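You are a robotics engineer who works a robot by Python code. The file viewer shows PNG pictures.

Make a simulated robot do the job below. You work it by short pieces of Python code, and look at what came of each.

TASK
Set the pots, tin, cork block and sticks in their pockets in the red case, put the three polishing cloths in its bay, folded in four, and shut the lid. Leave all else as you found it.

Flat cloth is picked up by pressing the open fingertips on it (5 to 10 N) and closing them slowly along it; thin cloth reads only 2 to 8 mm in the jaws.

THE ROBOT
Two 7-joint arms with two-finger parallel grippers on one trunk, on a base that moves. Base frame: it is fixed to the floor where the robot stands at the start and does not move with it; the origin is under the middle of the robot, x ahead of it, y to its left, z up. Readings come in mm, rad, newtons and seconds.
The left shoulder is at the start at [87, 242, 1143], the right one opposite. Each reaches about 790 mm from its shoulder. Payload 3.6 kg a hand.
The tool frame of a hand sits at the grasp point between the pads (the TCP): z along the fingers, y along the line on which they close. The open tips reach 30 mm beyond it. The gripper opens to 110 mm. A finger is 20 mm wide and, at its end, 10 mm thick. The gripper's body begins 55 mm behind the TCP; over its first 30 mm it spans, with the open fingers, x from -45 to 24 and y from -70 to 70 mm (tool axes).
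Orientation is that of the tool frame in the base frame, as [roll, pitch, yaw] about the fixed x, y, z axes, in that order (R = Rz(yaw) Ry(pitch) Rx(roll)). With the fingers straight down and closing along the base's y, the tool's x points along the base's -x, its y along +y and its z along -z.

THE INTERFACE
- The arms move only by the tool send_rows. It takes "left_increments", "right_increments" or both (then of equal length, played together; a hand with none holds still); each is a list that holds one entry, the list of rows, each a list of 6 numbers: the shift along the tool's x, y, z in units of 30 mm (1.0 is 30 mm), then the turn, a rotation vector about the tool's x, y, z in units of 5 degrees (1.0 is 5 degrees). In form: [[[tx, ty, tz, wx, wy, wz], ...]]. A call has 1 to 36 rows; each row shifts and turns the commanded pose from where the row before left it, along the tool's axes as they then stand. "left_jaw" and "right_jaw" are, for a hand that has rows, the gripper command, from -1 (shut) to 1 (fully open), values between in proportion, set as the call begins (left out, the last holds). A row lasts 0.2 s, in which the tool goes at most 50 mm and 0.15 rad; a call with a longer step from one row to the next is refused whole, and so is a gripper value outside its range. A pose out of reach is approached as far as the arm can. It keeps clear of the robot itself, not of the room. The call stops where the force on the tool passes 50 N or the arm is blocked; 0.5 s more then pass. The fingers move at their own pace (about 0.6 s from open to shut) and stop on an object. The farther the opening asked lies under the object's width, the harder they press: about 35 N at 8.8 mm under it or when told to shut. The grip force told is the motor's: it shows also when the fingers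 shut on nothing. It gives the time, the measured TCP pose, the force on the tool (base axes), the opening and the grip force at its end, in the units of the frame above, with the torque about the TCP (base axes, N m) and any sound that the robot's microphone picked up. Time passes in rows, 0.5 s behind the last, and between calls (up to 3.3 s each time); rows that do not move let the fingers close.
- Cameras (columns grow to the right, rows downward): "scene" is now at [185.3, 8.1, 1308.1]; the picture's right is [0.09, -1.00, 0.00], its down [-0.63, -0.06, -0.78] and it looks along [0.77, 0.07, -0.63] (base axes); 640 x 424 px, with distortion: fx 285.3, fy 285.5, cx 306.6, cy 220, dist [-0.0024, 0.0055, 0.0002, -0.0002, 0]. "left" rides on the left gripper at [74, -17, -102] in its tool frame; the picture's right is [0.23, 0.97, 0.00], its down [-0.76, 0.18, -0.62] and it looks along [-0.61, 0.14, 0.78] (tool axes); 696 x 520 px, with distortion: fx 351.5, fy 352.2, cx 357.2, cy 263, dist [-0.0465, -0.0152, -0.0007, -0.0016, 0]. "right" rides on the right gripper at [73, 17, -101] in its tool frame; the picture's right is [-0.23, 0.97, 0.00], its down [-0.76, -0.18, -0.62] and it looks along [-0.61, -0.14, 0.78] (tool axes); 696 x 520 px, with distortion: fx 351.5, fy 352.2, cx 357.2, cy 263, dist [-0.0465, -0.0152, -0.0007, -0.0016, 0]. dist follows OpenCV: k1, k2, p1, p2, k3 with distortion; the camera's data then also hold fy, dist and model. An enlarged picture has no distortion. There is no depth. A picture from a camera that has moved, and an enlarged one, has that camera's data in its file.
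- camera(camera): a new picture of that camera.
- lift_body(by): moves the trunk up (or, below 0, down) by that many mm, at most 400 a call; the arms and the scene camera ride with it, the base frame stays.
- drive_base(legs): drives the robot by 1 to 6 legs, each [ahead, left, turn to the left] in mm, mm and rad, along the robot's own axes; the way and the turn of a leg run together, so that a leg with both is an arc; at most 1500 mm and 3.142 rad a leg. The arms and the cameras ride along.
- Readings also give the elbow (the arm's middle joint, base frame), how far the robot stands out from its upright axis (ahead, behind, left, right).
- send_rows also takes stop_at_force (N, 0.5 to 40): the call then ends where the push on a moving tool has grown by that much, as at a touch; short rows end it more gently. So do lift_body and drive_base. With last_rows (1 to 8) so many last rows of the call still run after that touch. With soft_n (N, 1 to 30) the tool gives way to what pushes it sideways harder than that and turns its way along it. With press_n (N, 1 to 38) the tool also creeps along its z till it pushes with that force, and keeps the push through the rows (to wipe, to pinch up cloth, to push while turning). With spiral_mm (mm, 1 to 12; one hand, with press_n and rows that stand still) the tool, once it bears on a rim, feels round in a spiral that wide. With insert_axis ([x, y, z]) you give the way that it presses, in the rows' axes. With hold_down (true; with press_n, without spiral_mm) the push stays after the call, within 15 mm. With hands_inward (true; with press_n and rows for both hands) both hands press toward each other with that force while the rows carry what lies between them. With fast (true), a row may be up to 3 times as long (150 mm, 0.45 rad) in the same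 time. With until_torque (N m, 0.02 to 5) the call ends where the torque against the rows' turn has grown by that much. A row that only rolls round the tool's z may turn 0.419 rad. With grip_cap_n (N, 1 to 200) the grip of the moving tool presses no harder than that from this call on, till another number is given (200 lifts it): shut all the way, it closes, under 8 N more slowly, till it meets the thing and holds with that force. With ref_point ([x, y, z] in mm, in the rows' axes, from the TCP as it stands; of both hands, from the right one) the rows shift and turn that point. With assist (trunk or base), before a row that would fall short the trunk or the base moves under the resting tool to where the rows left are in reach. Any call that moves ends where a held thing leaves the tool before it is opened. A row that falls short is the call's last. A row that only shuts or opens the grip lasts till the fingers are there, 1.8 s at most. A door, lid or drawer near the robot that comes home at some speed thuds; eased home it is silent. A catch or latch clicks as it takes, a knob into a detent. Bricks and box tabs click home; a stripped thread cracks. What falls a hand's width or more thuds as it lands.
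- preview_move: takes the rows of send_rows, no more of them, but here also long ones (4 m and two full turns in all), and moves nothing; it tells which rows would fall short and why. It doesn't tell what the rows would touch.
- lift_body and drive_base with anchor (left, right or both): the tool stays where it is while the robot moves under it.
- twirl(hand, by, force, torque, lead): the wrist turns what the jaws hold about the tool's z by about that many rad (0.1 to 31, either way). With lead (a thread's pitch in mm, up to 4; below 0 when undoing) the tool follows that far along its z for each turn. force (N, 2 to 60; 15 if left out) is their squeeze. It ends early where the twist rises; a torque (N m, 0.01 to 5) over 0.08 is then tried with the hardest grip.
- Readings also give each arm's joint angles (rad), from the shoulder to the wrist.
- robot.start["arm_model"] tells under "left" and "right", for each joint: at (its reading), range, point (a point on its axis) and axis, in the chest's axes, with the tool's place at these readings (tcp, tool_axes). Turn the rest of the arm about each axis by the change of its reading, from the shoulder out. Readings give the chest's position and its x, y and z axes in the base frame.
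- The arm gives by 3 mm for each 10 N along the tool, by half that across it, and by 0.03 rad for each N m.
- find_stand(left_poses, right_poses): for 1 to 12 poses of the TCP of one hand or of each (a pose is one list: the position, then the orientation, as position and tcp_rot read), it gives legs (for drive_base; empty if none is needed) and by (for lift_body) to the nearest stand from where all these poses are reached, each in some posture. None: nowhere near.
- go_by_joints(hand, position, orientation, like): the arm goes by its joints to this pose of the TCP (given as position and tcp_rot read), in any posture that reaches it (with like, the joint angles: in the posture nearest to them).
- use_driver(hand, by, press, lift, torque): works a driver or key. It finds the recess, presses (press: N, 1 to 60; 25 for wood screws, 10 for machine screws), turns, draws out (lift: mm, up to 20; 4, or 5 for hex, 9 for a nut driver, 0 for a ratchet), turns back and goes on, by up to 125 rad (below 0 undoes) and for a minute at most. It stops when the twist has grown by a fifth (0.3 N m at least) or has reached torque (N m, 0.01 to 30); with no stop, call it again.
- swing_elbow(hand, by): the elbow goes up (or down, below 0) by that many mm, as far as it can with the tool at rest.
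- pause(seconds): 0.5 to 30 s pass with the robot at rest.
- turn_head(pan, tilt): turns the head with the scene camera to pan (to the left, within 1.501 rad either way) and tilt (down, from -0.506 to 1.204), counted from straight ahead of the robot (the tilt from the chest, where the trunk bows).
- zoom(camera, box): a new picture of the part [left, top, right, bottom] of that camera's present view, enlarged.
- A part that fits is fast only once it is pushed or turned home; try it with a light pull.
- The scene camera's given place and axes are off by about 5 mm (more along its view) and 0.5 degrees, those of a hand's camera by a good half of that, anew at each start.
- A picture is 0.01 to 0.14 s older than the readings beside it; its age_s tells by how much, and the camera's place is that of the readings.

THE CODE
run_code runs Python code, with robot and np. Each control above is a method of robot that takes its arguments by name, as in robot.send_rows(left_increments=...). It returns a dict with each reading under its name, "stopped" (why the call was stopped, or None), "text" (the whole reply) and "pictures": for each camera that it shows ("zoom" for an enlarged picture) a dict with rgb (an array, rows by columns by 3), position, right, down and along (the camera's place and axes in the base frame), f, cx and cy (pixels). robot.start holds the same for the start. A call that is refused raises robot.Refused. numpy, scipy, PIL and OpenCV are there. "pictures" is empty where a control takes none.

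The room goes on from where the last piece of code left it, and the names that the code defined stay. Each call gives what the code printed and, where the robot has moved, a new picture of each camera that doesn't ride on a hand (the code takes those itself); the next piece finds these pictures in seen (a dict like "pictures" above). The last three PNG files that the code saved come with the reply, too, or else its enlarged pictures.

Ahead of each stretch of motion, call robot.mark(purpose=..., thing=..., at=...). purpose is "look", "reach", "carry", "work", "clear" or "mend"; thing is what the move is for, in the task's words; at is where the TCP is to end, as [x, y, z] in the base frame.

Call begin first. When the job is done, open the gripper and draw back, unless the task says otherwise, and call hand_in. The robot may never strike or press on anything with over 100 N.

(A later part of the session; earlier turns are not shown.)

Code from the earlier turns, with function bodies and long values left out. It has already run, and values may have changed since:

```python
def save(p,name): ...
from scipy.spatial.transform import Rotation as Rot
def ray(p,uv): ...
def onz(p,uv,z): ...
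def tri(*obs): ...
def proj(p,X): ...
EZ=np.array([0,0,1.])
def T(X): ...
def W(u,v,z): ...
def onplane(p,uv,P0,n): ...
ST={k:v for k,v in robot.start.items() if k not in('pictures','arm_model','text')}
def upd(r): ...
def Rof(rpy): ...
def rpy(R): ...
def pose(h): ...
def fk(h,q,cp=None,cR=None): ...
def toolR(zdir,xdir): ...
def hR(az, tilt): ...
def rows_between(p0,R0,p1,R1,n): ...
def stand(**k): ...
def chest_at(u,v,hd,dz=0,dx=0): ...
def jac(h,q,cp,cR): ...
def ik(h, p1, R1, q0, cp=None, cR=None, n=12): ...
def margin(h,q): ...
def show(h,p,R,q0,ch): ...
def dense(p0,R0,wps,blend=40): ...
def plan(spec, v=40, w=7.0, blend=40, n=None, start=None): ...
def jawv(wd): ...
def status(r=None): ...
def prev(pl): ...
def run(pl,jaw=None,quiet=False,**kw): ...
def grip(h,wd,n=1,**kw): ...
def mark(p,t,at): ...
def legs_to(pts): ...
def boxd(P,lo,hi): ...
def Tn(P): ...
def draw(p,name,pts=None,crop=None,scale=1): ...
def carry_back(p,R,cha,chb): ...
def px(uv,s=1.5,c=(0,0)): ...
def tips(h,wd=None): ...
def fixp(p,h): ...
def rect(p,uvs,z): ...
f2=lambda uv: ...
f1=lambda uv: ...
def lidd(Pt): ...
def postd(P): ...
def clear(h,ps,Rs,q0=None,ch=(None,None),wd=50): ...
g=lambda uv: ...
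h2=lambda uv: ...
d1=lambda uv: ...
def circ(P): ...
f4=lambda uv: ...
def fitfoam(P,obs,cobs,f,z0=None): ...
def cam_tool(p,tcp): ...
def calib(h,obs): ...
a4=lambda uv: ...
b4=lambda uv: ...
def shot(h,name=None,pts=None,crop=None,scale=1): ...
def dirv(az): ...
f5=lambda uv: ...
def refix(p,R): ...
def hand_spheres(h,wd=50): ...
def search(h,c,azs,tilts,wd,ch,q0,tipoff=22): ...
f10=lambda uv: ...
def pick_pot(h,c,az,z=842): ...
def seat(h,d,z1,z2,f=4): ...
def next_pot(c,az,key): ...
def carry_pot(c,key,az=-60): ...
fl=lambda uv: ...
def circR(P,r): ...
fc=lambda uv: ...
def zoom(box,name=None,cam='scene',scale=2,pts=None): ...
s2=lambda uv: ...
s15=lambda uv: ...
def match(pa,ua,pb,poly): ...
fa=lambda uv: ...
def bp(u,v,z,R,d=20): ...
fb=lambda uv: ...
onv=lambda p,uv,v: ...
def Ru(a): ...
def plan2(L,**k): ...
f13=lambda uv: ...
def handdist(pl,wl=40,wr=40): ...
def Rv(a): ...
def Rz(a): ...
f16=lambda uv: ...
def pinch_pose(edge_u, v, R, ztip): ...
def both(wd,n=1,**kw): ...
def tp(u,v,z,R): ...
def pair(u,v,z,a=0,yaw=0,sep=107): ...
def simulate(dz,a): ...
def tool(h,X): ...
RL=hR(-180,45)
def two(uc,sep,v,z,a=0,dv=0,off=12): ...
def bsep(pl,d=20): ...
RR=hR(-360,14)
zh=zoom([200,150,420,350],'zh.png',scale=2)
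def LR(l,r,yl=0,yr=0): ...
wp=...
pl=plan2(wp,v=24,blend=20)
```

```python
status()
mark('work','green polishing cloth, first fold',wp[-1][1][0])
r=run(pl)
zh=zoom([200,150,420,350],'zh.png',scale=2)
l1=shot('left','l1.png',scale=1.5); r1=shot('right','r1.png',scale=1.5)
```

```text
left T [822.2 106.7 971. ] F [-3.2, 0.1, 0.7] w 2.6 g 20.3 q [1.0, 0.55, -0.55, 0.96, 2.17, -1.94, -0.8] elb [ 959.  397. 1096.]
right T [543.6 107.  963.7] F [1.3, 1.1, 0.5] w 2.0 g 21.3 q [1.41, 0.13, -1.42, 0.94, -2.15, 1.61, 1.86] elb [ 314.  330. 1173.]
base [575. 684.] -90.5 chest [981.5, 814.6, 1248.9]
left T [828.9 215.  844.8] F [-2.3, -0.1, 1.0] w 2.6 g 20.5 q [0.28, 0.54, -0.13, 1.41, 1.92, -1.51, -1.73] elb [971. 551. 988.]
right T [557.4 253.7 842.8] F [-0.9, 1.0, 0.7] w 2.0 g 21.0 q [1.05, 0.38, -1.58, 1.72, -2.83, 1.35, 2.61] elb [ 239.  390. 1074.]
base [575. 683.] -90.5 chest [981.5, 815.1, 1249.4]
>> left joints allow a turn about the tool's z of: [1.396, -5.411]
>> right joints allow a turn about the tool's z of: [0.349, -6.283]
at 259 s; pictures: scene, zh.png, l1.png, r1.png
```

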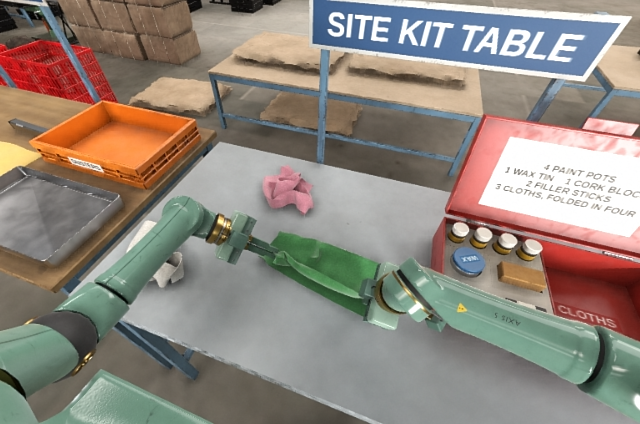

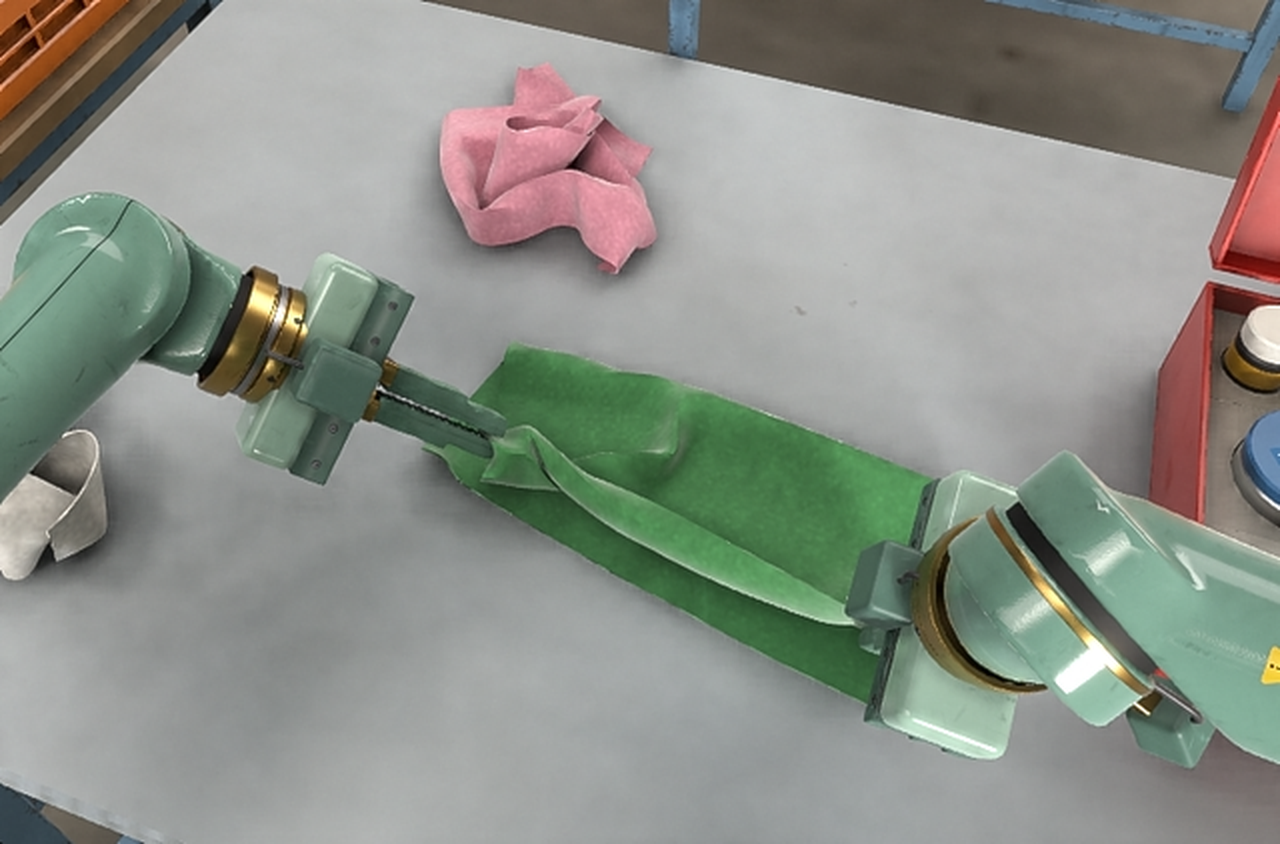

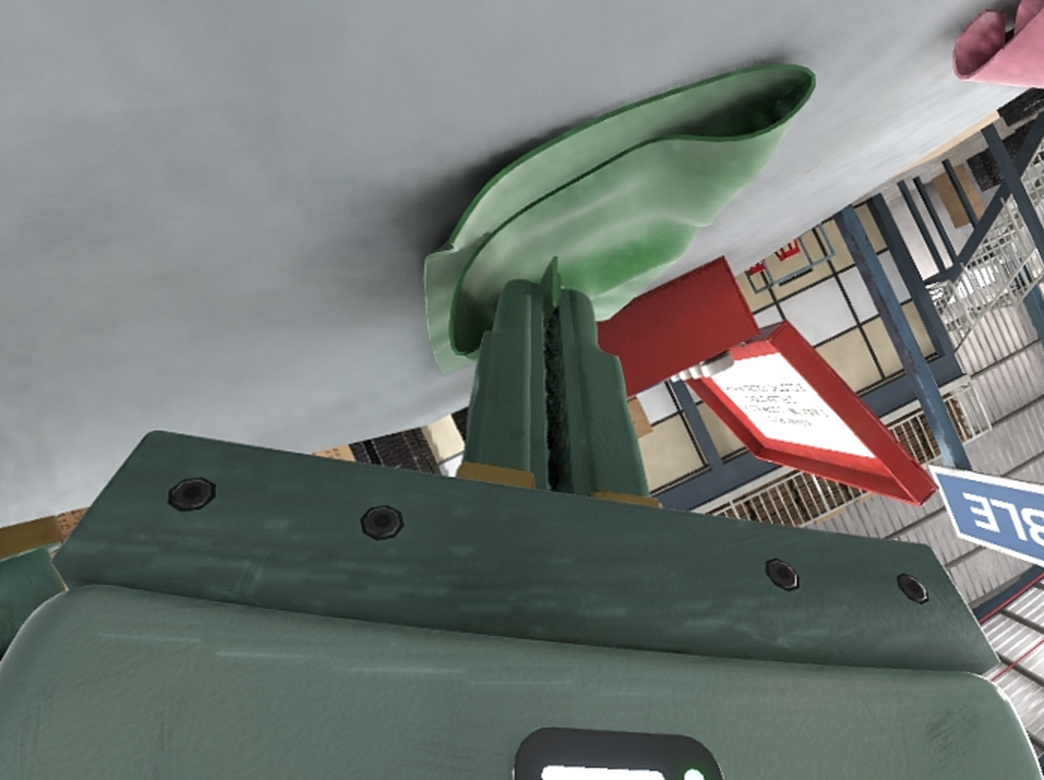

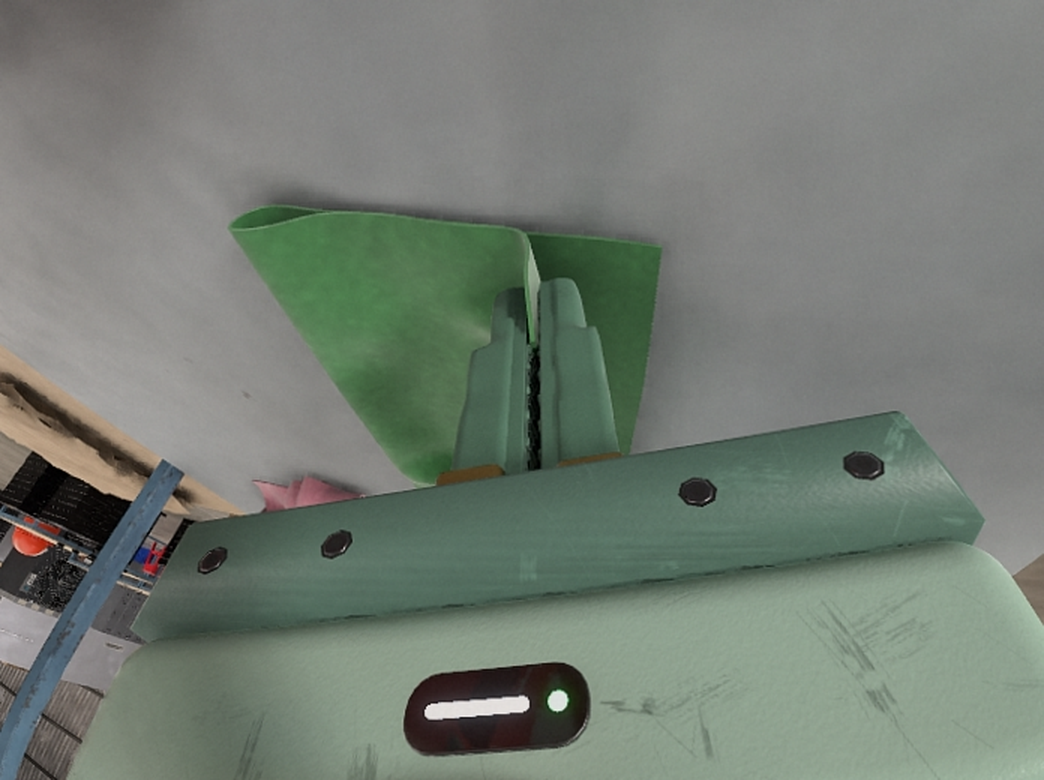

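```python
pL,RLc=pose('left'); pR,RRc=pose('right')
mark('clear','green polishing cloth',pR-RRc[:,2]*70)
r=both(18,1)
pl=plan({'left':[(pL-RLc[:,2]*45,RLc),(W(860,270,960),hR(-160,30))],'right':[(pR-RRc[:,2]*45,RRc),(W(530,200,960),hR(-330,5))]},v=32,w=8,blend=25)
print(prev(pl)[:200])
for h in('left','right'): print(clear(h,pl[h]['p'],pl[h]['R'],wd=20).round(2))
r=run(pl)
zh=zoom([230,190,400,340],'zh.png',scale=2)
l1=shot('left','l1.png',scale=1.5); r1=shot('right','r1.png',scale=1.5)
```

```text
every row is in reach
left lid/hand 415 lid/arm 549 case 361 table 17 post 466 | J4 margin 0.52 err 0
[ 0.33  1.02 -0.31  2.    1.87 -1.6  -0.22]
right lid/hand 193 lid/arm 225 case 51 table 13 post 332 | J5 margin 0.03 err 0
[ 1.48  0.29 -1.62  1.44 -2.18  1.68  1.69]
left T [859.2 269.  960.5] F [-1.2, 0.3, 0.5] w 17.5 g 0.0 q [0.33, 1.03, -0.32, 2.0, 1.87, -1.59, -0.22] elb [1075.  560. 1089.]
right T [529.6 199.5 960.2] F [-0.6, 0.7, 0.3] w 18.2 g 0.0 q [1.47, 0.29, -1.6, 1.44, -2.19, 1.69, 1.68] elb [ 265.  333. 1187.]
base [575. 683.] -90.5 chest [981.5, 814.9, 1249.0]
>> left joints allow a turn about the tool's z of: [2.967, -3.316]
>> right joints allow a turn about the tool's z of: [1.571, -4.712]
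at 263 s; pictures: scene, zh.png, l1.png, r1.png
```

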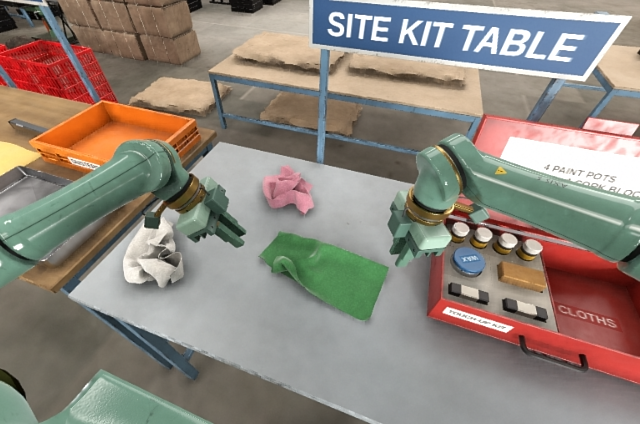

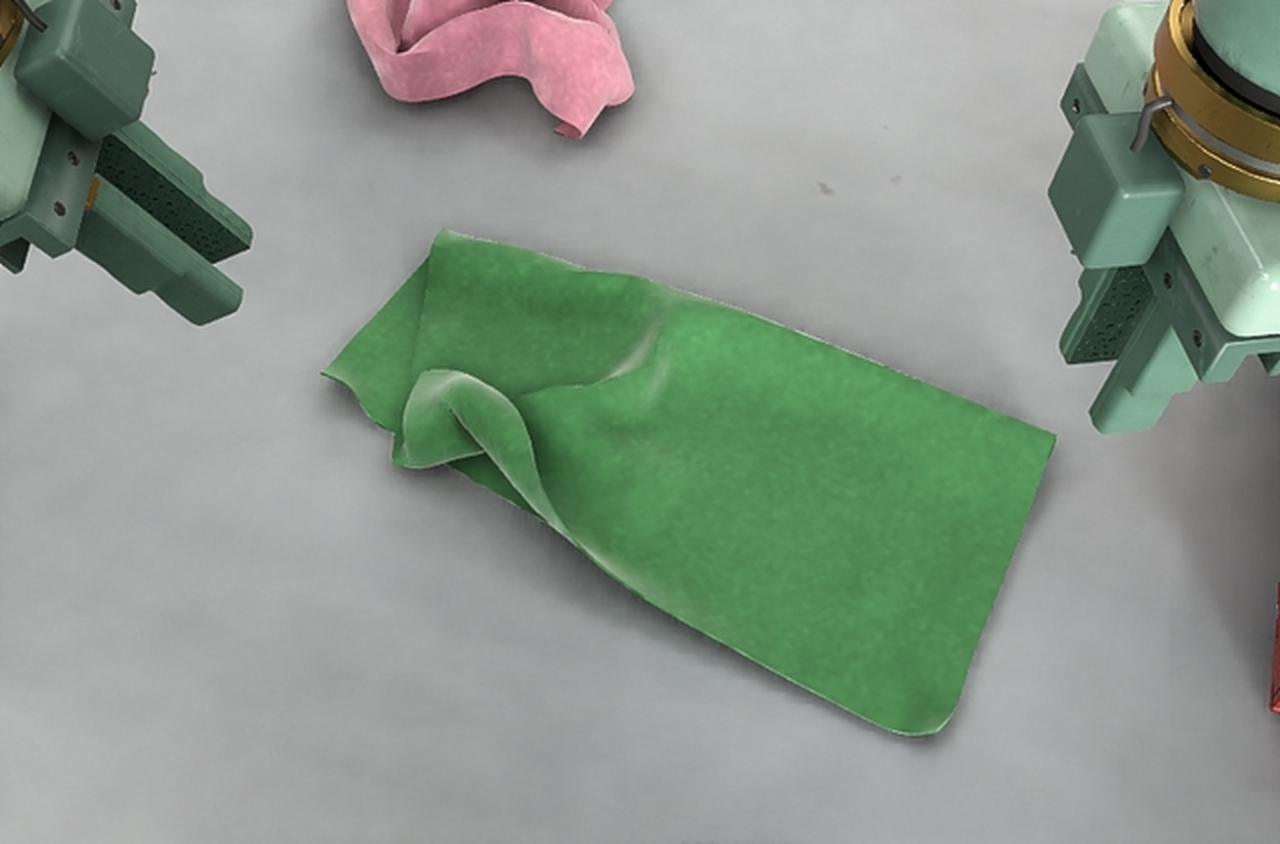

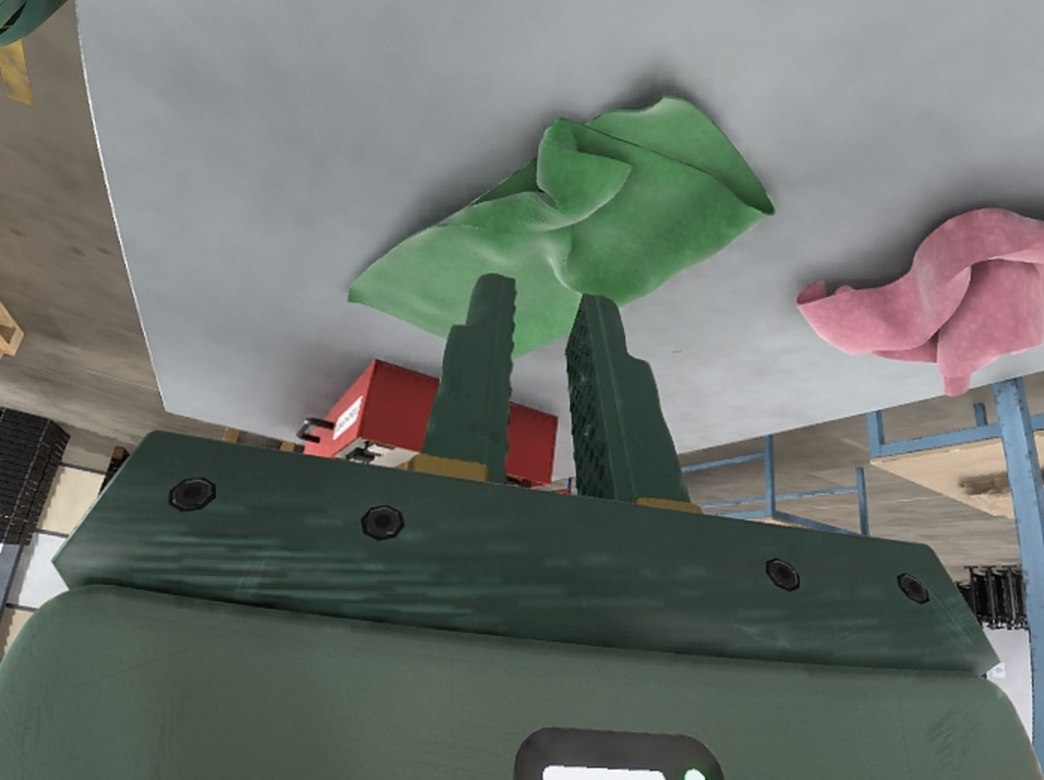

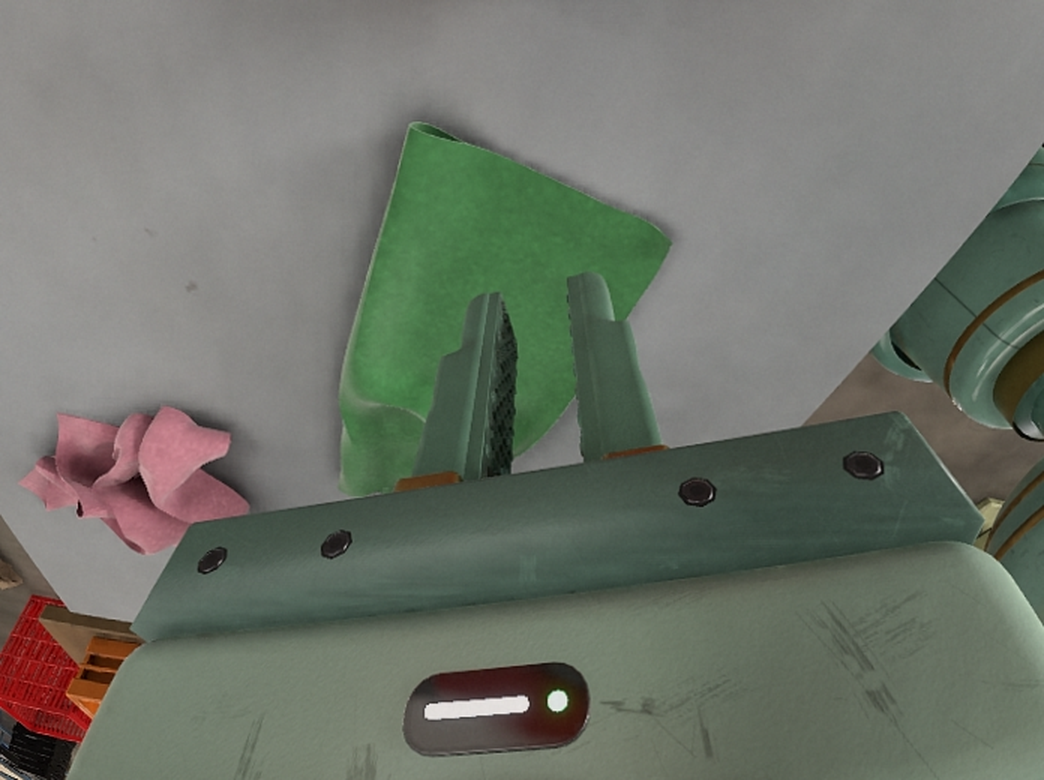

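```python
for n,a,z in [('crease R',(1056,437),804),('side mid',(1005,575),800),('open R1',(952,720),800),('open R2',(930,737),800),('edge',(800,688),800),('edge',(650,600),800),('crease mid',(800,330),804),('crease L',(445,230),803),('low L',(321,374),802)]:
    print(n,T(onz(zh,px(a,2),z)).round(1))
zr=zoom([250,60,470,220],'zr.png',cam='right',scale=1.5)
for n,a,z in [('crease R',(411,124),804),('side',(540,178),799),('side',(645,222),800),('open',(672,243),802),('edge',(625,312),800)]:
    print(n,T(onz(r1,px(a),z)).round(1))
```

```text
crease R [535.5 140.  804. ]
side mid [544.4 209.5 800. ]
open R1 [552.7 276.5 800. ]
open R2 [559.3 285.8 800. ]
edge [610.5 283.7 800. ]
edge [676.6 268.4 800. ]
crease mid [653.5 122.4 804. ]
crease L [828.2 122.  803. ]
low L [848.  215.7 802. ]
crease R [532.2 142.5 804. ]
side [541.  206.3 799. ]
side [546.5 265.5 800. ]
open [552.3 283.7 802. ]
edge [601.7 278.2 800. ]
at 263 s; pictures: zr.png
```

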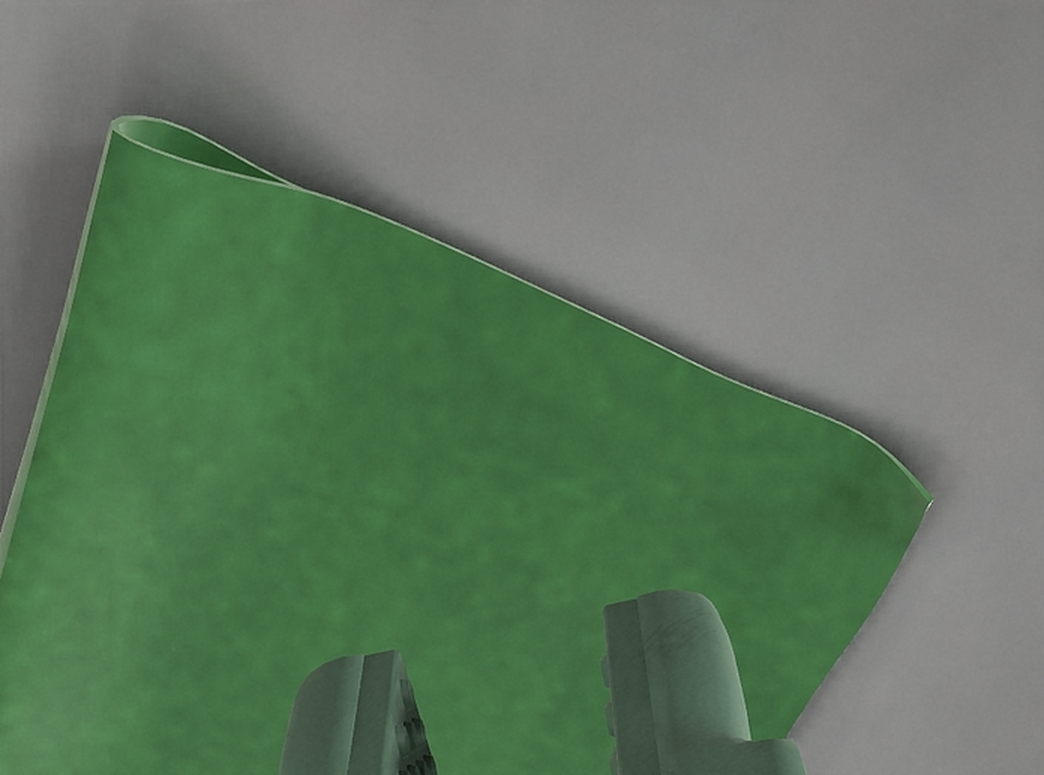

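```python
def spose(uvL,uvR,z,yaw,tl=5,tr=5):
    return tp(uvL[0],uvL[1],z,hR(-90+yaw,tl)),tp(uvR[0],uvR[1],z,hR(-270+yaw,tr))
NL,NR=(587,253),(572.5,151.5)
for tl in (3,5,7):
    a=spose(NL,NR,870,-8,tl,tl); b=spose(NL,NR,812,-8,tl,tl)
    a=((a[0][0]+dirv(82)*15,a[0][1]),a[1])
    pl=plan2([a,b],v=36,w=8,blend=30)
    print(tl,len(pl['left']['rows']),prev(pl)[:300],handdist(pl,38,38))
    for h in('left','right'): print(clear(h,pl[h]['p'],pl[h]['R'],wd=38).round(2))
```

```text
3 11 every row is in reach 6
left lid/hand 255 lid/arm 283 case 87 table 16 post 417 | J4 margin 0.41 err 0
[ 0.79  0.15 -1.1   1.5   1.33 -2.06  1.62]
right lid/hand 107 lid/arm 172 case 69 table 16 post 273 | J2 margin 0.26 err 0
[ 1.31 -0.14 -1.76  0.61 -2.05  1.47  0.49]
5 11 every row is in reach 21
left lid/hand 259 lid/arm 290 case 89 table 16 post 424 | J4 margin 0.40 err 0
[ 0.77  0.16 -1.09  1.53  1.28 -2.05  1.62]
right lid/hand 103 lid/arm 165 case 68 table 16 post 271 | J2 margin 0.21 err 0
[ 1.31 -0.19 -1.75  0.49 -2.02  1.5   0.4 ]
7 11 every row is in reach 33
left lid/hand 262 lid/arm 296 case 90 table 15 post 432 | J4 margin 0.40 err 0
[ 0.74  0.16 -1.07  1.56  1.23 -2.04  1.61]
right lid/hand 99 lid/arm 158 case 68 table 15 post 268 | J2 margin 0.11 err 0
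[ 1.29 -0.29 -1.75  0.27 -1.98  1.54  0.25]
at 263 s; pictures: scene
```

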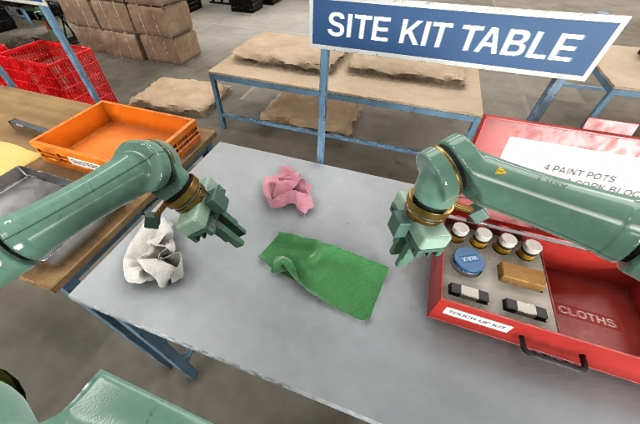

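```python
a=spose(NL,NR,870,-8,5,4.5); b=spose(NL,NR,812,-8,5,4.5); c=spose(NL,NR,794,-8,5,4.5)
a=((a[0][0]+dirv(82)*15,a[0][1]),a[1])
plt_=plan2([a,b,c],v=36,w=8,blend=30); t=prev(plt_); print(t[:200]); print(clear('right',plt_['right']['p'],plt_['right']['R'],wd=38).round(2))
pl=plan2([a,b],v=36,w=8,blend=30)
if t.startswith('every'):
    mark('reach','green polishing cloth, end of the folded strip',b[1][0])
    r=run(pl,jaw={'left':38,'right':38})
    l1=shot('left','l1.png',scale=1.5); r1=shot('right','r1.png',scale=1.5)
```

```text
every row is in reach
right lid/hand 100 lid/arm 162 case 65 table -2 post 272 | J2 margin 0.14 err 0
[ 1.26 -0.26 -1.75  0.33 -2.01  1.46  0.33]
left T [587.5 256.1 841.1] F [-0.7, 0.2, 0.3] w 37.6 g 0.0 q [0.77, 0.16, -1.09, 1.52, 1.28, -2.05, 1.62] elb [ 835.  424. 1012.]
right T [572.3 149.7 841.4] F [-0.2, 0.2, 0.6] w 38.0 g 0.1 q [1.31, -0.17, -1.76, 0.54, -2.02, 1.49, 0.44] elb [ 409.  352. 1137.]
base [575. 684.] -90.5 chest [981.4, 815.0, 1249.8]
>> left joints allow a turn about the tool's z of: [4.712, -1.571]
>> right joints allow a turn about the tool's z of: [2.618, -3.491]
at 266 s; pictures: scene, l1.png, r1.png
```

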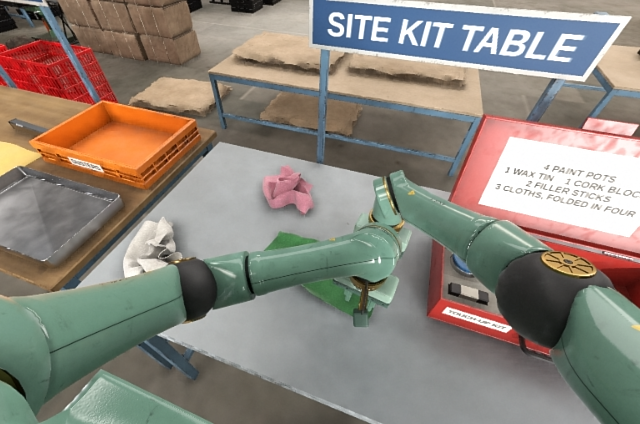

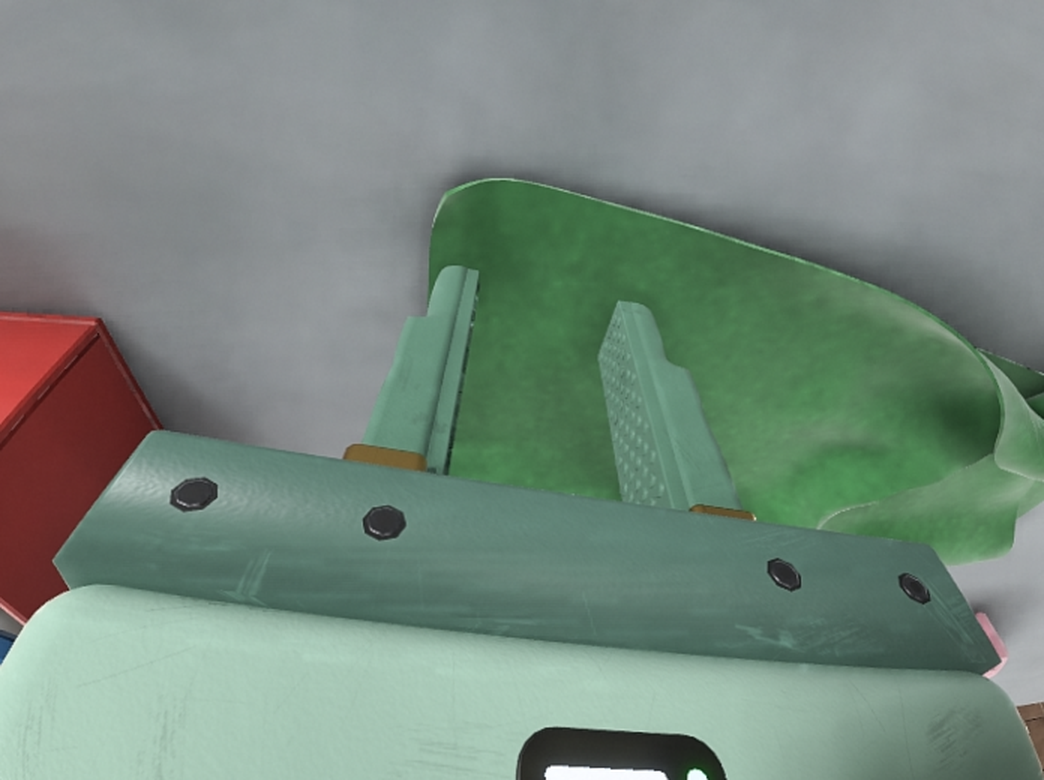

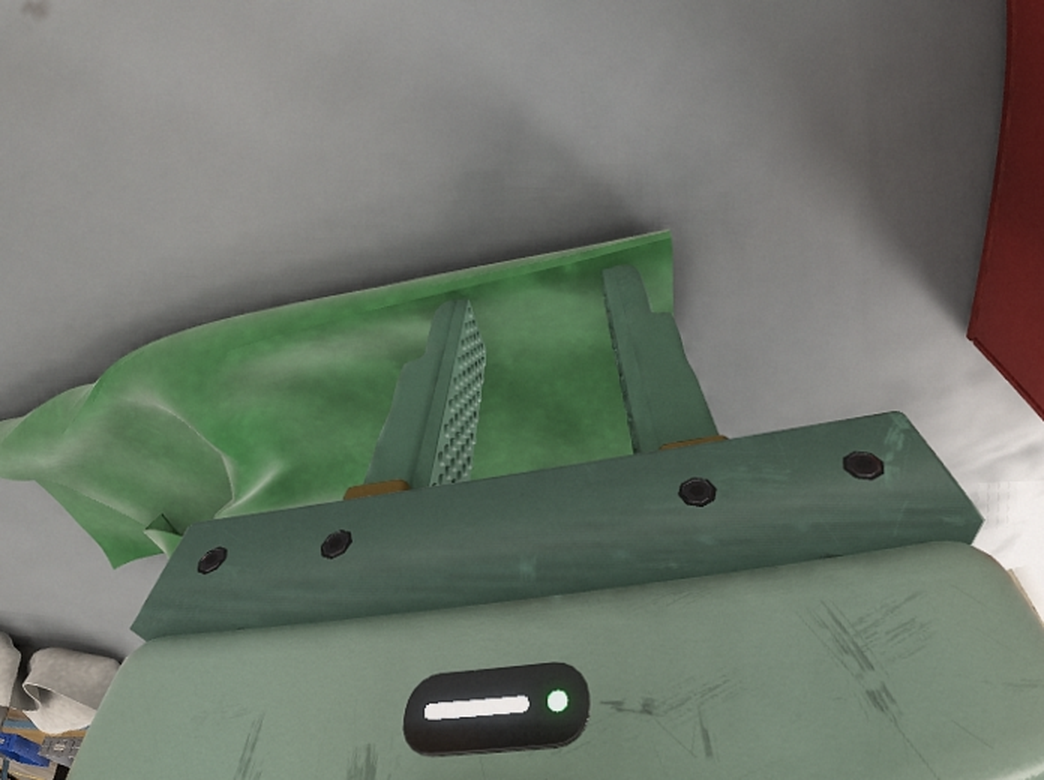

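```python
for a in [(430,270),(432,225),(445,193),(500,179),(620,207),(760,247)]:
    X=onz(l1,px(a),800); print('L',T(X).round(1),tool('left',X))
for a,z in [((668,231),805),((673,300),803),((560,253),805),((400,283),805)]:
    X=onz(r1,px(a),z); print('R',T(X).round(1),tool('right',X))
for h in('left','right'):
    R=pose(h)[1]; print(h,'roll of closing axis',np.degrees(np.arcsin(R[2,1])).round(2))
```

```text
L [555.2 258.  800. ] [  0.9 -32.4  41.1]
L [556.3 271.9 800. ] [ 14.8 -33.2  39.9]
L [560.  281.2 800. ] [ 24.5 -30.8  39.1]
L [574.1 286.2 800. ] [ 31.3 -17.5  38.6]
L [606. 282. 800.] [31.6 14.6 38.6]
L [647.1 275.  800. ] [30.2 56.4 38.8]
R [531.3 142.7 805. ] [15.2 39.6 35.4]
R [534.2 167.  803. ] [-9.  40.  39.3]
R [561.5 138.2 805. ] [15.5  9.1 35.3]
R [608.5 130.1 805. ] [ 17.2 -38.6  35.1]
left roll of closing axis 0.09
right roll of closing axis 0.09
at 266 s; pictures: none, as the robot has not moved
```

```python
pL,RLc=pose('left'); pR,RRc=pose('right')
mark('reach','green polishing cloth, end of the folded strip',pR-EZ*12)
pl=plan({'left':[(pL+RLc@np.array([0,4,0])-EZ*9,RLc)],'right':[(pR+RRc@np.array([0,3,0])-EZ*9,RRc)]},n=1)
r=run(pl,quiet=True)
r=both(38,3,press_n=10); status(r)
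```

```text
left T [590.8 254.9 829.8] F [0.2, 0.1, 10.7] w 37.6 g 0.0 q [0.76, 0.16, -1.09, 1.5, 1.25, -2.0, 1.57] elb [ 836.  427. 1010.]
right T [569.  150.5 828.1] F [-0.9, 0.0, 11.7] w 38.0 g 0.4 q [1.28, -0.21, -1.76, 0.44, -2.02, 1.46, 0.39] elb [ 420.  359. 1129.]
base [575. 683.] -90.5 chest [981.0, 816.5, 1250.1]
>> left joints allow a turn about the tool's z of: [4.538, -1.745]
>> right joints allow a turn about the tool's z of: [2.618, -3.316]
at 267 s; pictures: scene
```

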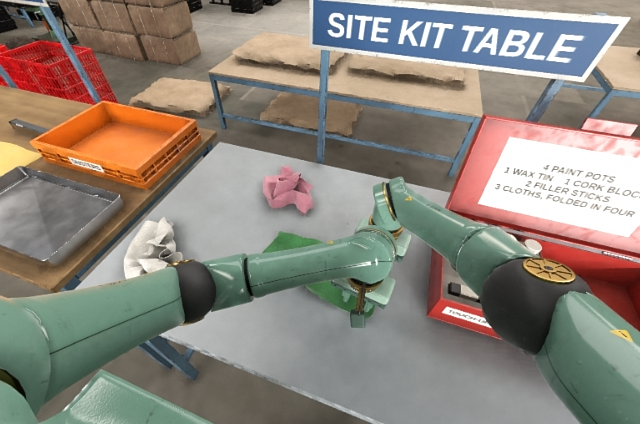

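```python
print(ST['left_contact_torque'] if 'left_contact_torque' in ST else [k for k in ST if 'torq' in k])
r=both(0,7,press_n=9,grip_cap_n=7); status(r)
zl=zoom([250,90,470,270],'zl.png',cam='left',scale=1.5); zr=zoom([250,90,470,270],'zr.png',cam='right',scale=1.5)
```

```text
['left_torque', 'right_torque']
left T [590.8 254.8 829.9] F [0.5, -1.7, 10.0] w 2.6 g 8.5 q [0.76, 0.16, -1.09, 1.5, 1.24, -2.0, 1.58] elb [ 836.  427. 1010.]
right T [569.5 150.5 828.5] F [1.0, 0.5, 8.6] w 2.6 g 16.1 q [1.28, -0.2, -1.76, 0.45, -2.01, 1.46, 0.39] elb [ 418.  358. 1129.]
base [575. 683.] -90.5 chest [981.2, 816.2, 1249.9]
>> left joints allow a turn about the tool's z of: [4.538, -1.745]
>> right joints allow a turn about the tool's z of: [2.618, -3.316]
at 271 s; pictures: scene, zl.png, zr.png
```

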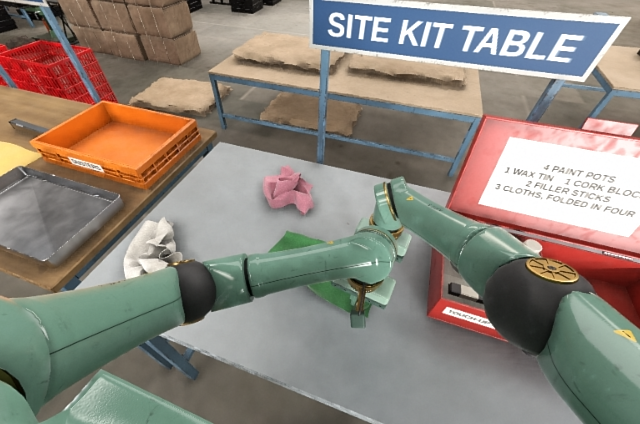

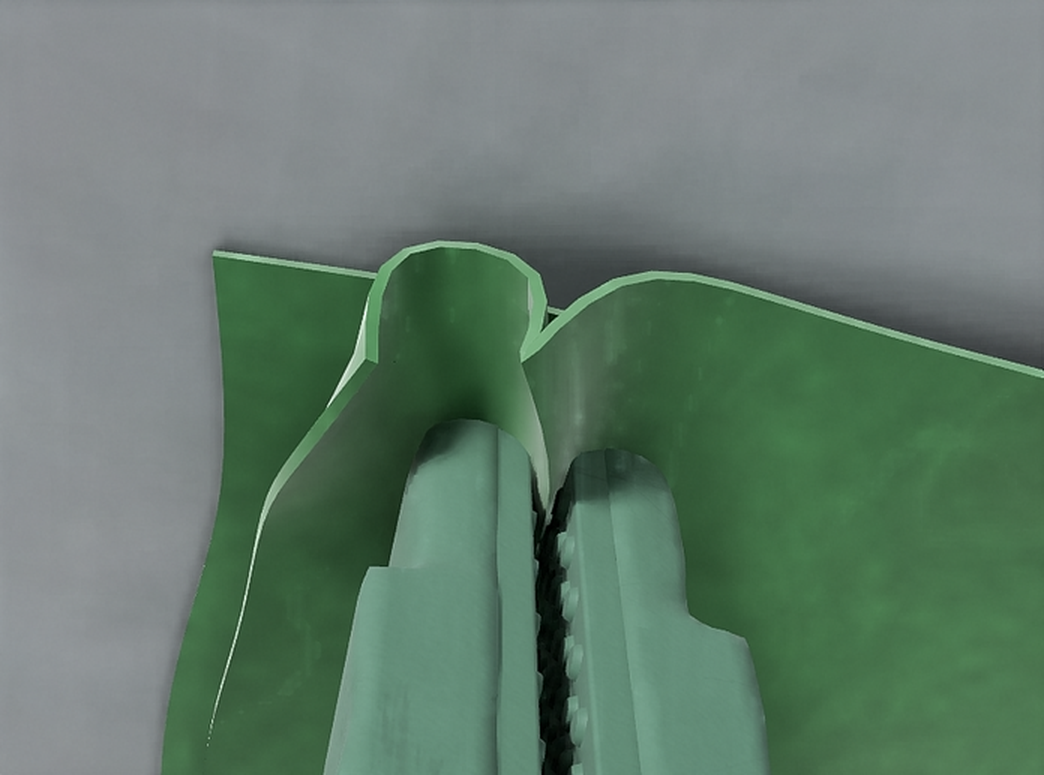

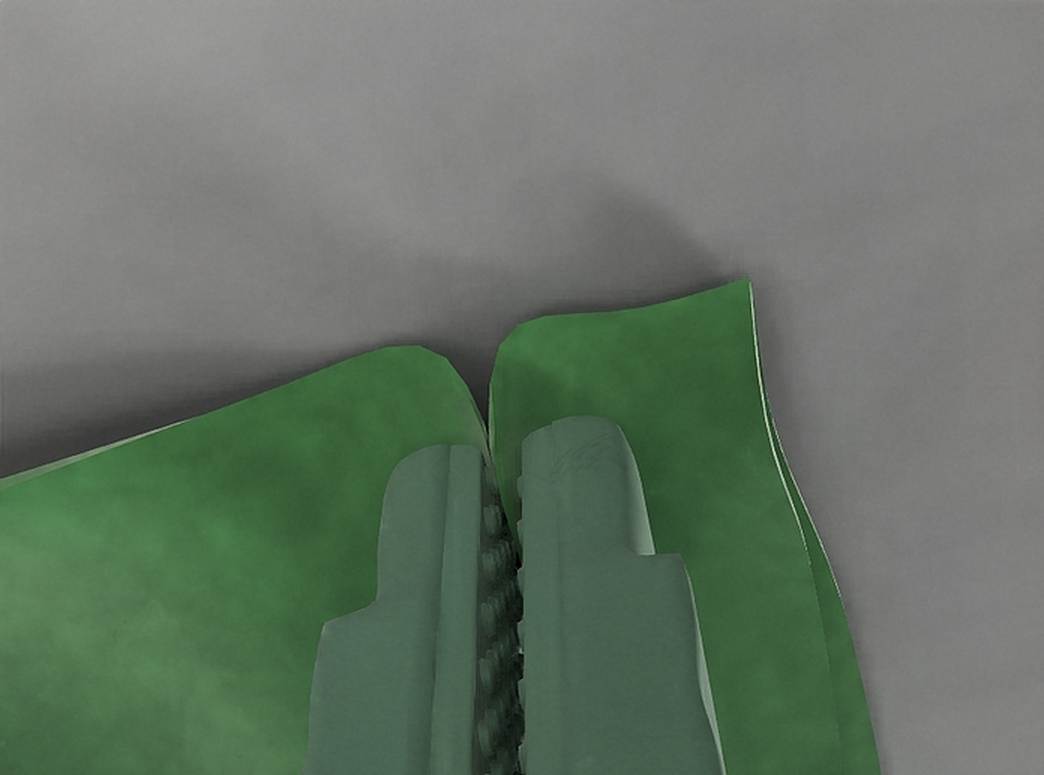

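```python
print(ST['left_torque'],ST['right_torque'])
pL,RLc=pose('left'); pR,RRc=pose('right')
def Rx(a): return Rot.from_rotvec([np.radians(a),0,0]).as_matrix()
ey=RLc[:,1]; exh=-dirv(-98)   # toward the open edge
pin0=pL+RLc@np.array([0,6,30])
R1=RLc@Rx(5)
pin1=pin0+ey*40-exh*5
p1=pin1-R1@np.array([0,6,30])
p2=pin1-R1@np.array([0,6+30,30])
pl=plan({'left':[(p1,R1),(p2,R1)],'right':[(pR,RRc)]},v=10,blend=0)
print(prev(pl)[:150],handdist(pl,62,5))
```

```text
[0.02, -0.02, 0.0] [-0.04, -0.04, 0.02]
every row is in reach 17
at 271 s; pictures: scene
```

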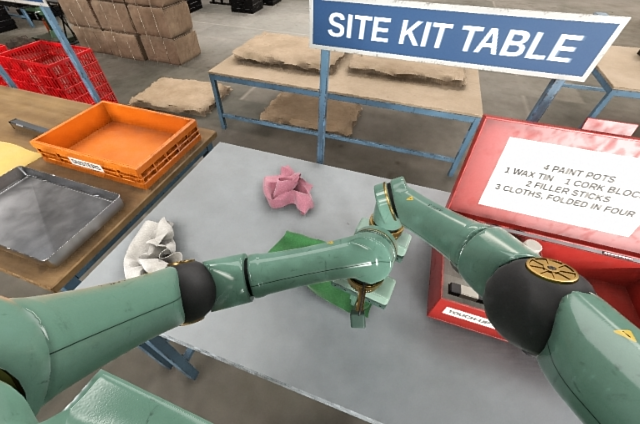

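```python
pin1=pin0+ey*10-exh*4
p1=pin1-R1@np.array([0,6,30])
mark('mend','green polishing cloth, lower layer',p1)
pl=plan({'left':[(p1,R1)]},n=2)
r=run(pl,quiet=True,press_n=7)
r=grip('left',62,4,press_n=7); status(r); print(ST['left_torque'])
l1=shot('left','l1.png',scale=1.5)
zl=zoom([220,90,470,290],'zl.png',cam='left',scale=1.5)
```

```text
left T [602.  248.6 833.1] F [-3.9, -2.7, 6.8] w 61.7 g 0.0 q [0.74, 0.22, -1.05, 1.54, 1.26, -1.92, 1.48] elb [ 855.  431. 1009.]
right T [569.6 150.8 828.5] F [-0.4, 2.7, 9.6] w 2.6 g 16.5 q [1.28, -0.21, -1.76, 0.44, -2.01, 1.47, 0.38] elb [ 420.  359. 1129.]
base [575. 684.] -90.5 chest [980.7, 816.1, 1249.9]
>> left joints allow a turn about the tool's z of: [4.538, -1.745]
[-0.05, -0.24, -0.08]
at 274 s; pictures: scene, l1.png, zl.png
```

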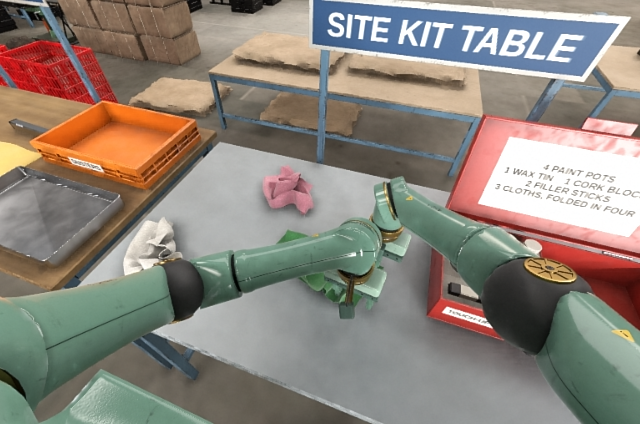

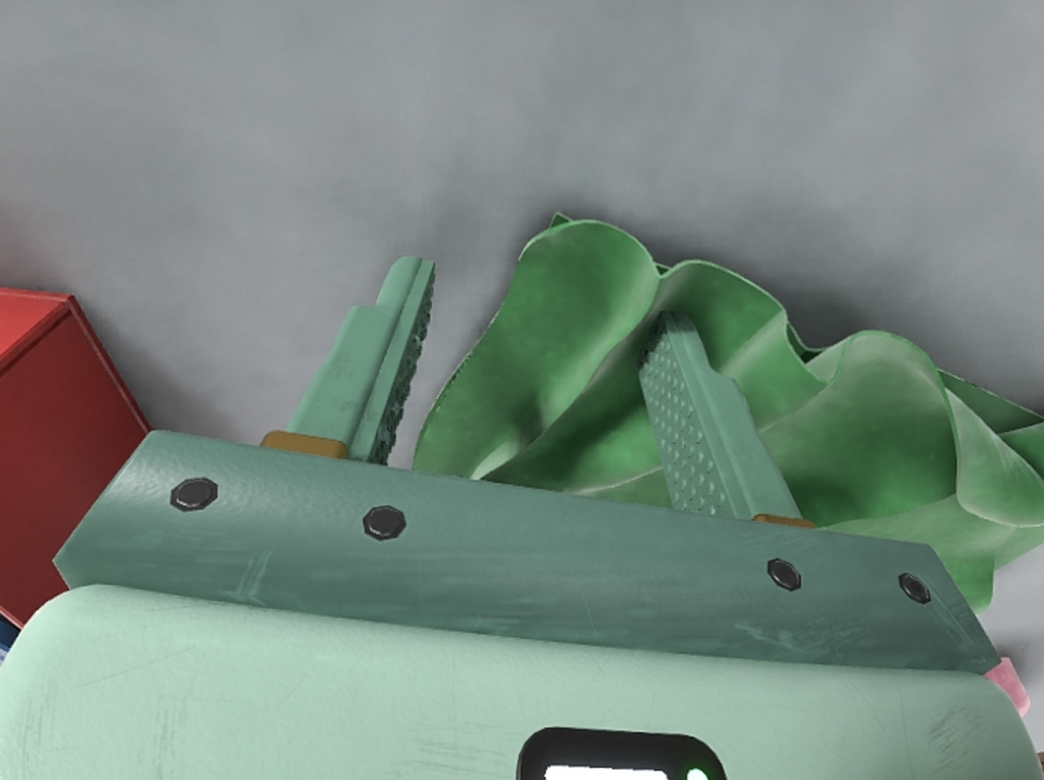

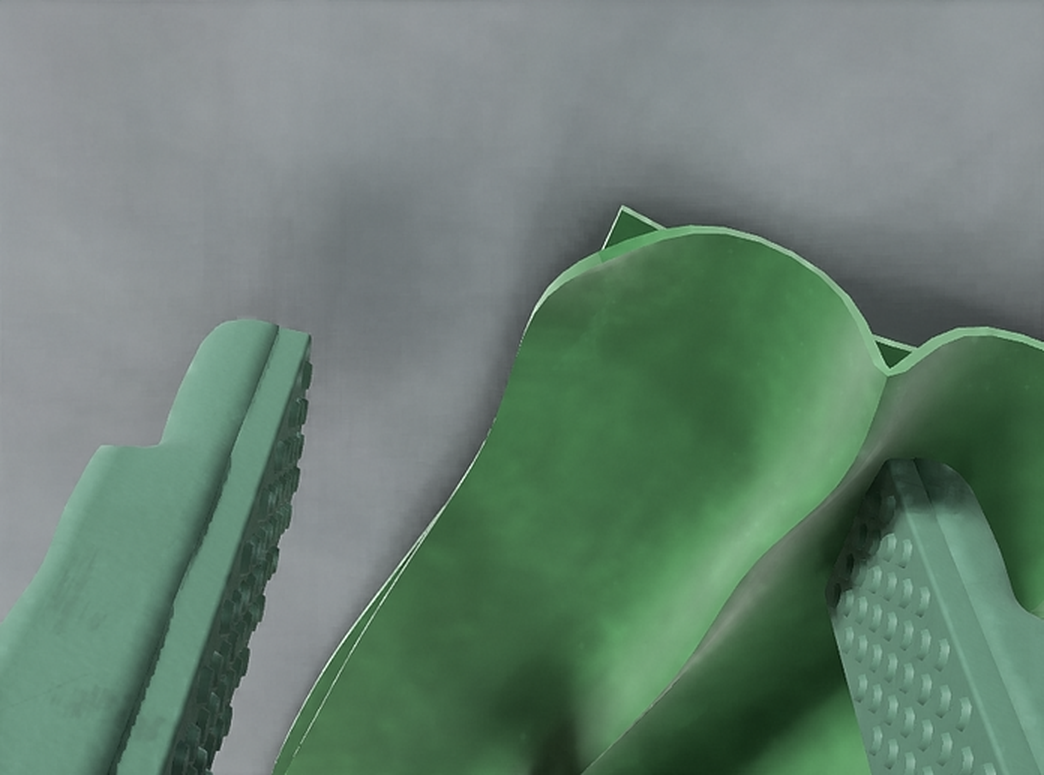

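```python
for a in [(622,207),(602,250),(530,320),(490,430),(440,515),(350,630),(275,770)]:
    X=onz(zl,px(a),801); print(a,T(X).round(1),tool('left',X))
pL,RLc=pose('left'); pR,RRc=pose('right')
pin=pL+RLc@np.array([8,37,30]); print('pin',T(pin).round(1))
for trr in (4.5,7):
  for yaw in (-8,-18):
    R2=hR(-90+yaw,0)@Rx(-1.3)
    pin2=pin-dirv(-8)*22+dirv(82)*3
    p2=pin2-R2@np.array([8,28+6,30])
    RR2=hR(-278,trr); pR2=pR+RRc[:,2]*30-RR2[:,2]*30
    p3=p2-R2[:,1]*26
    pl=plan({'left':[(p2,R2),(p3,R2)],'right':[(pR2,RR2)]},v=10,blend=0)
    print(trr,yaw,T(p2).round(),prev(pl)[:150],handdist(pl,56,5))
```

```text
(622, 207) [600.8 275.5 801. ] [29.3 -2.6 29.9]
(602, 250) [599.3 270.9 801. ] [24.5 -3.4 30.4]
(530, 320) [592.6 262.4 801. ] [15.2 -8.7 31.7]
(490, 430) [589.  248.4 801. ] [  0.9 -10.2  33.1]
(440, 515) [583.6 235.9 801. ] [-12.2 -13.7  34.6]
(350, 630) [572.4 216.  801. ] [-33.4 -21.8  37.2]
(275, 770) [560.7 187.5 801. ] [-63.1 -29.1  40.5]
pin [636.8 248.7 799.6]
4.5 -8 [580. 252. 829.] left hand would fall short: row 3, 4, 5 (row 3: the arm would meet the other arm; short by 4.0 mm and 0.017 rad; the last pose is in reach with the tr -3
4.5 -18 [580. 258. 829.] left hand would fall short: row 5, 6 (row 5: the arm would meet the other arm; short by 7.0 mm and 0.0 rad; the last pose is in reach with the trunk m 4
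7 -8 [580. 252. 829.] left hand would fall short: row 3 (row 3: the arm would meet the other arm; short by 5.0 mm and 0.017 rad; the last pose is in reach with the trunk mo 2
7 -18 [580. 258. 829.] left hand would fall short: row 4 (row 4: the arm would meet the other arm; short by 5.0 mm and 0.017 rad; the last pose is in reach with the trunk mo 8
at 274 s; pictures: scene
```

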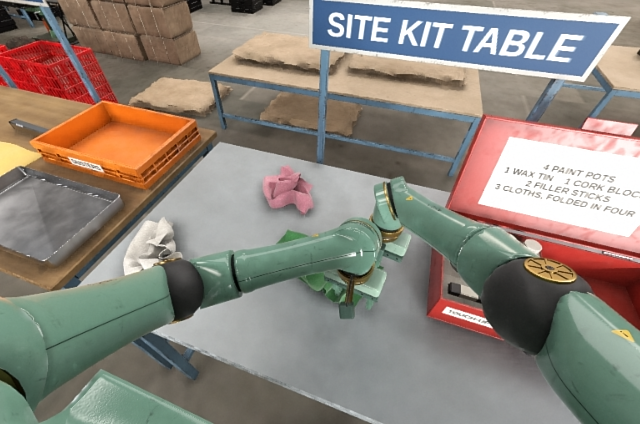

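```python
tipR=pR+RRc[:,2]*30
for rollR,trr in [(12,6),(18,6),(-12,6),(18,9),(24,9)]:
  for yaw in (-14,):
    R2=hR(-90+yaw,0)@Rx(-1.3)
    pin2=pin-dirv(-8)*18+dirv(82)*3
    p2=pin2-R2@np.array([8,28+6,30])
    RR2=Rz(-8)@Rv(-rollR)@Rz(8)@hR(-278,trr); pR2=tipR+EZ*4-RR2[:,2]*30
    p3=p2-R2[:,1]*20
    pl=plan({'left':[(p2,R2),(p3,R2)],'right':[(pR2,RR2),(pR2+1e-3,RR2)]},v=10,w=4,blend=0)
    pl_={'left':dict(p=pl['left']['p'][-3:],R=pl['left']['R'][-3:]),'right':dict(p=pl['right']['p'][[-1]*3],R=pl['right']['R'][[-1]*3])}
    print(rollR,trr,yaw,T(pR2-RR2[:,2]*200).round(),prev(pl)[:150],handdist(pl,56,5),handdist(pl_,56,5)); print(clear('right',pl['right']['p'],pl['right']['R'],wd=5).round(2))
```

```text
12 6 -14 [ 520.  136. 1026.] every row is in reach 6 10
right lid/hand 80 lid/arm 140 case 43 table 2 post 297 | J2 margin 0.19 err 0
[ 1.26 -0.   -1.64  0.72 -1.94  1.33  0.43]
18 6 -14 [ 497.  139. 1020.] every row is in reach 9 15
right lid/hand 72 lid/arm 133 case 31 table 2 post 297 | J2 margin 0.19 err 0
[ 1.22  0.08 -1.58  0.8  -1.91  1.26  0.42]
-12 6 -14 [ 614.  123. 1026.] left hand would fall short: row 3, 4 (row 3: the arm would meet the other arm; short by 7.0 mm and 0.07 rad; the last pose is in reach with the trunk  7 19
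right lid/hand 100 lid/arm 163 case 62 table 2 post 287 | J4 margin -0.50 err 26
[ 1.67 -0.32 -2.63  0.87 -0.98  1.19  0.65]
18 9 -14 [ 496.  127. 1019.] every row is in reach 14 26
right lid/hand 66 lid/arm 122 case 30 table 2 post 293 | J2 margin 0.19 err 0
[ 1.22  0.02 -1.57  0.68 -1.86  1.33  0.3 ]
24 9 -14 [ 474.  130. 1010.] every row is in reach 18 27
right lid/hand 59 lid/arm 117 case 20 table 2 post 295 | J2 margin 0.19 err 0
[ 1.19  0.09 -1.51  0.74 -1.81  1.26  0.26]
at 274 s; pictures: scene
```

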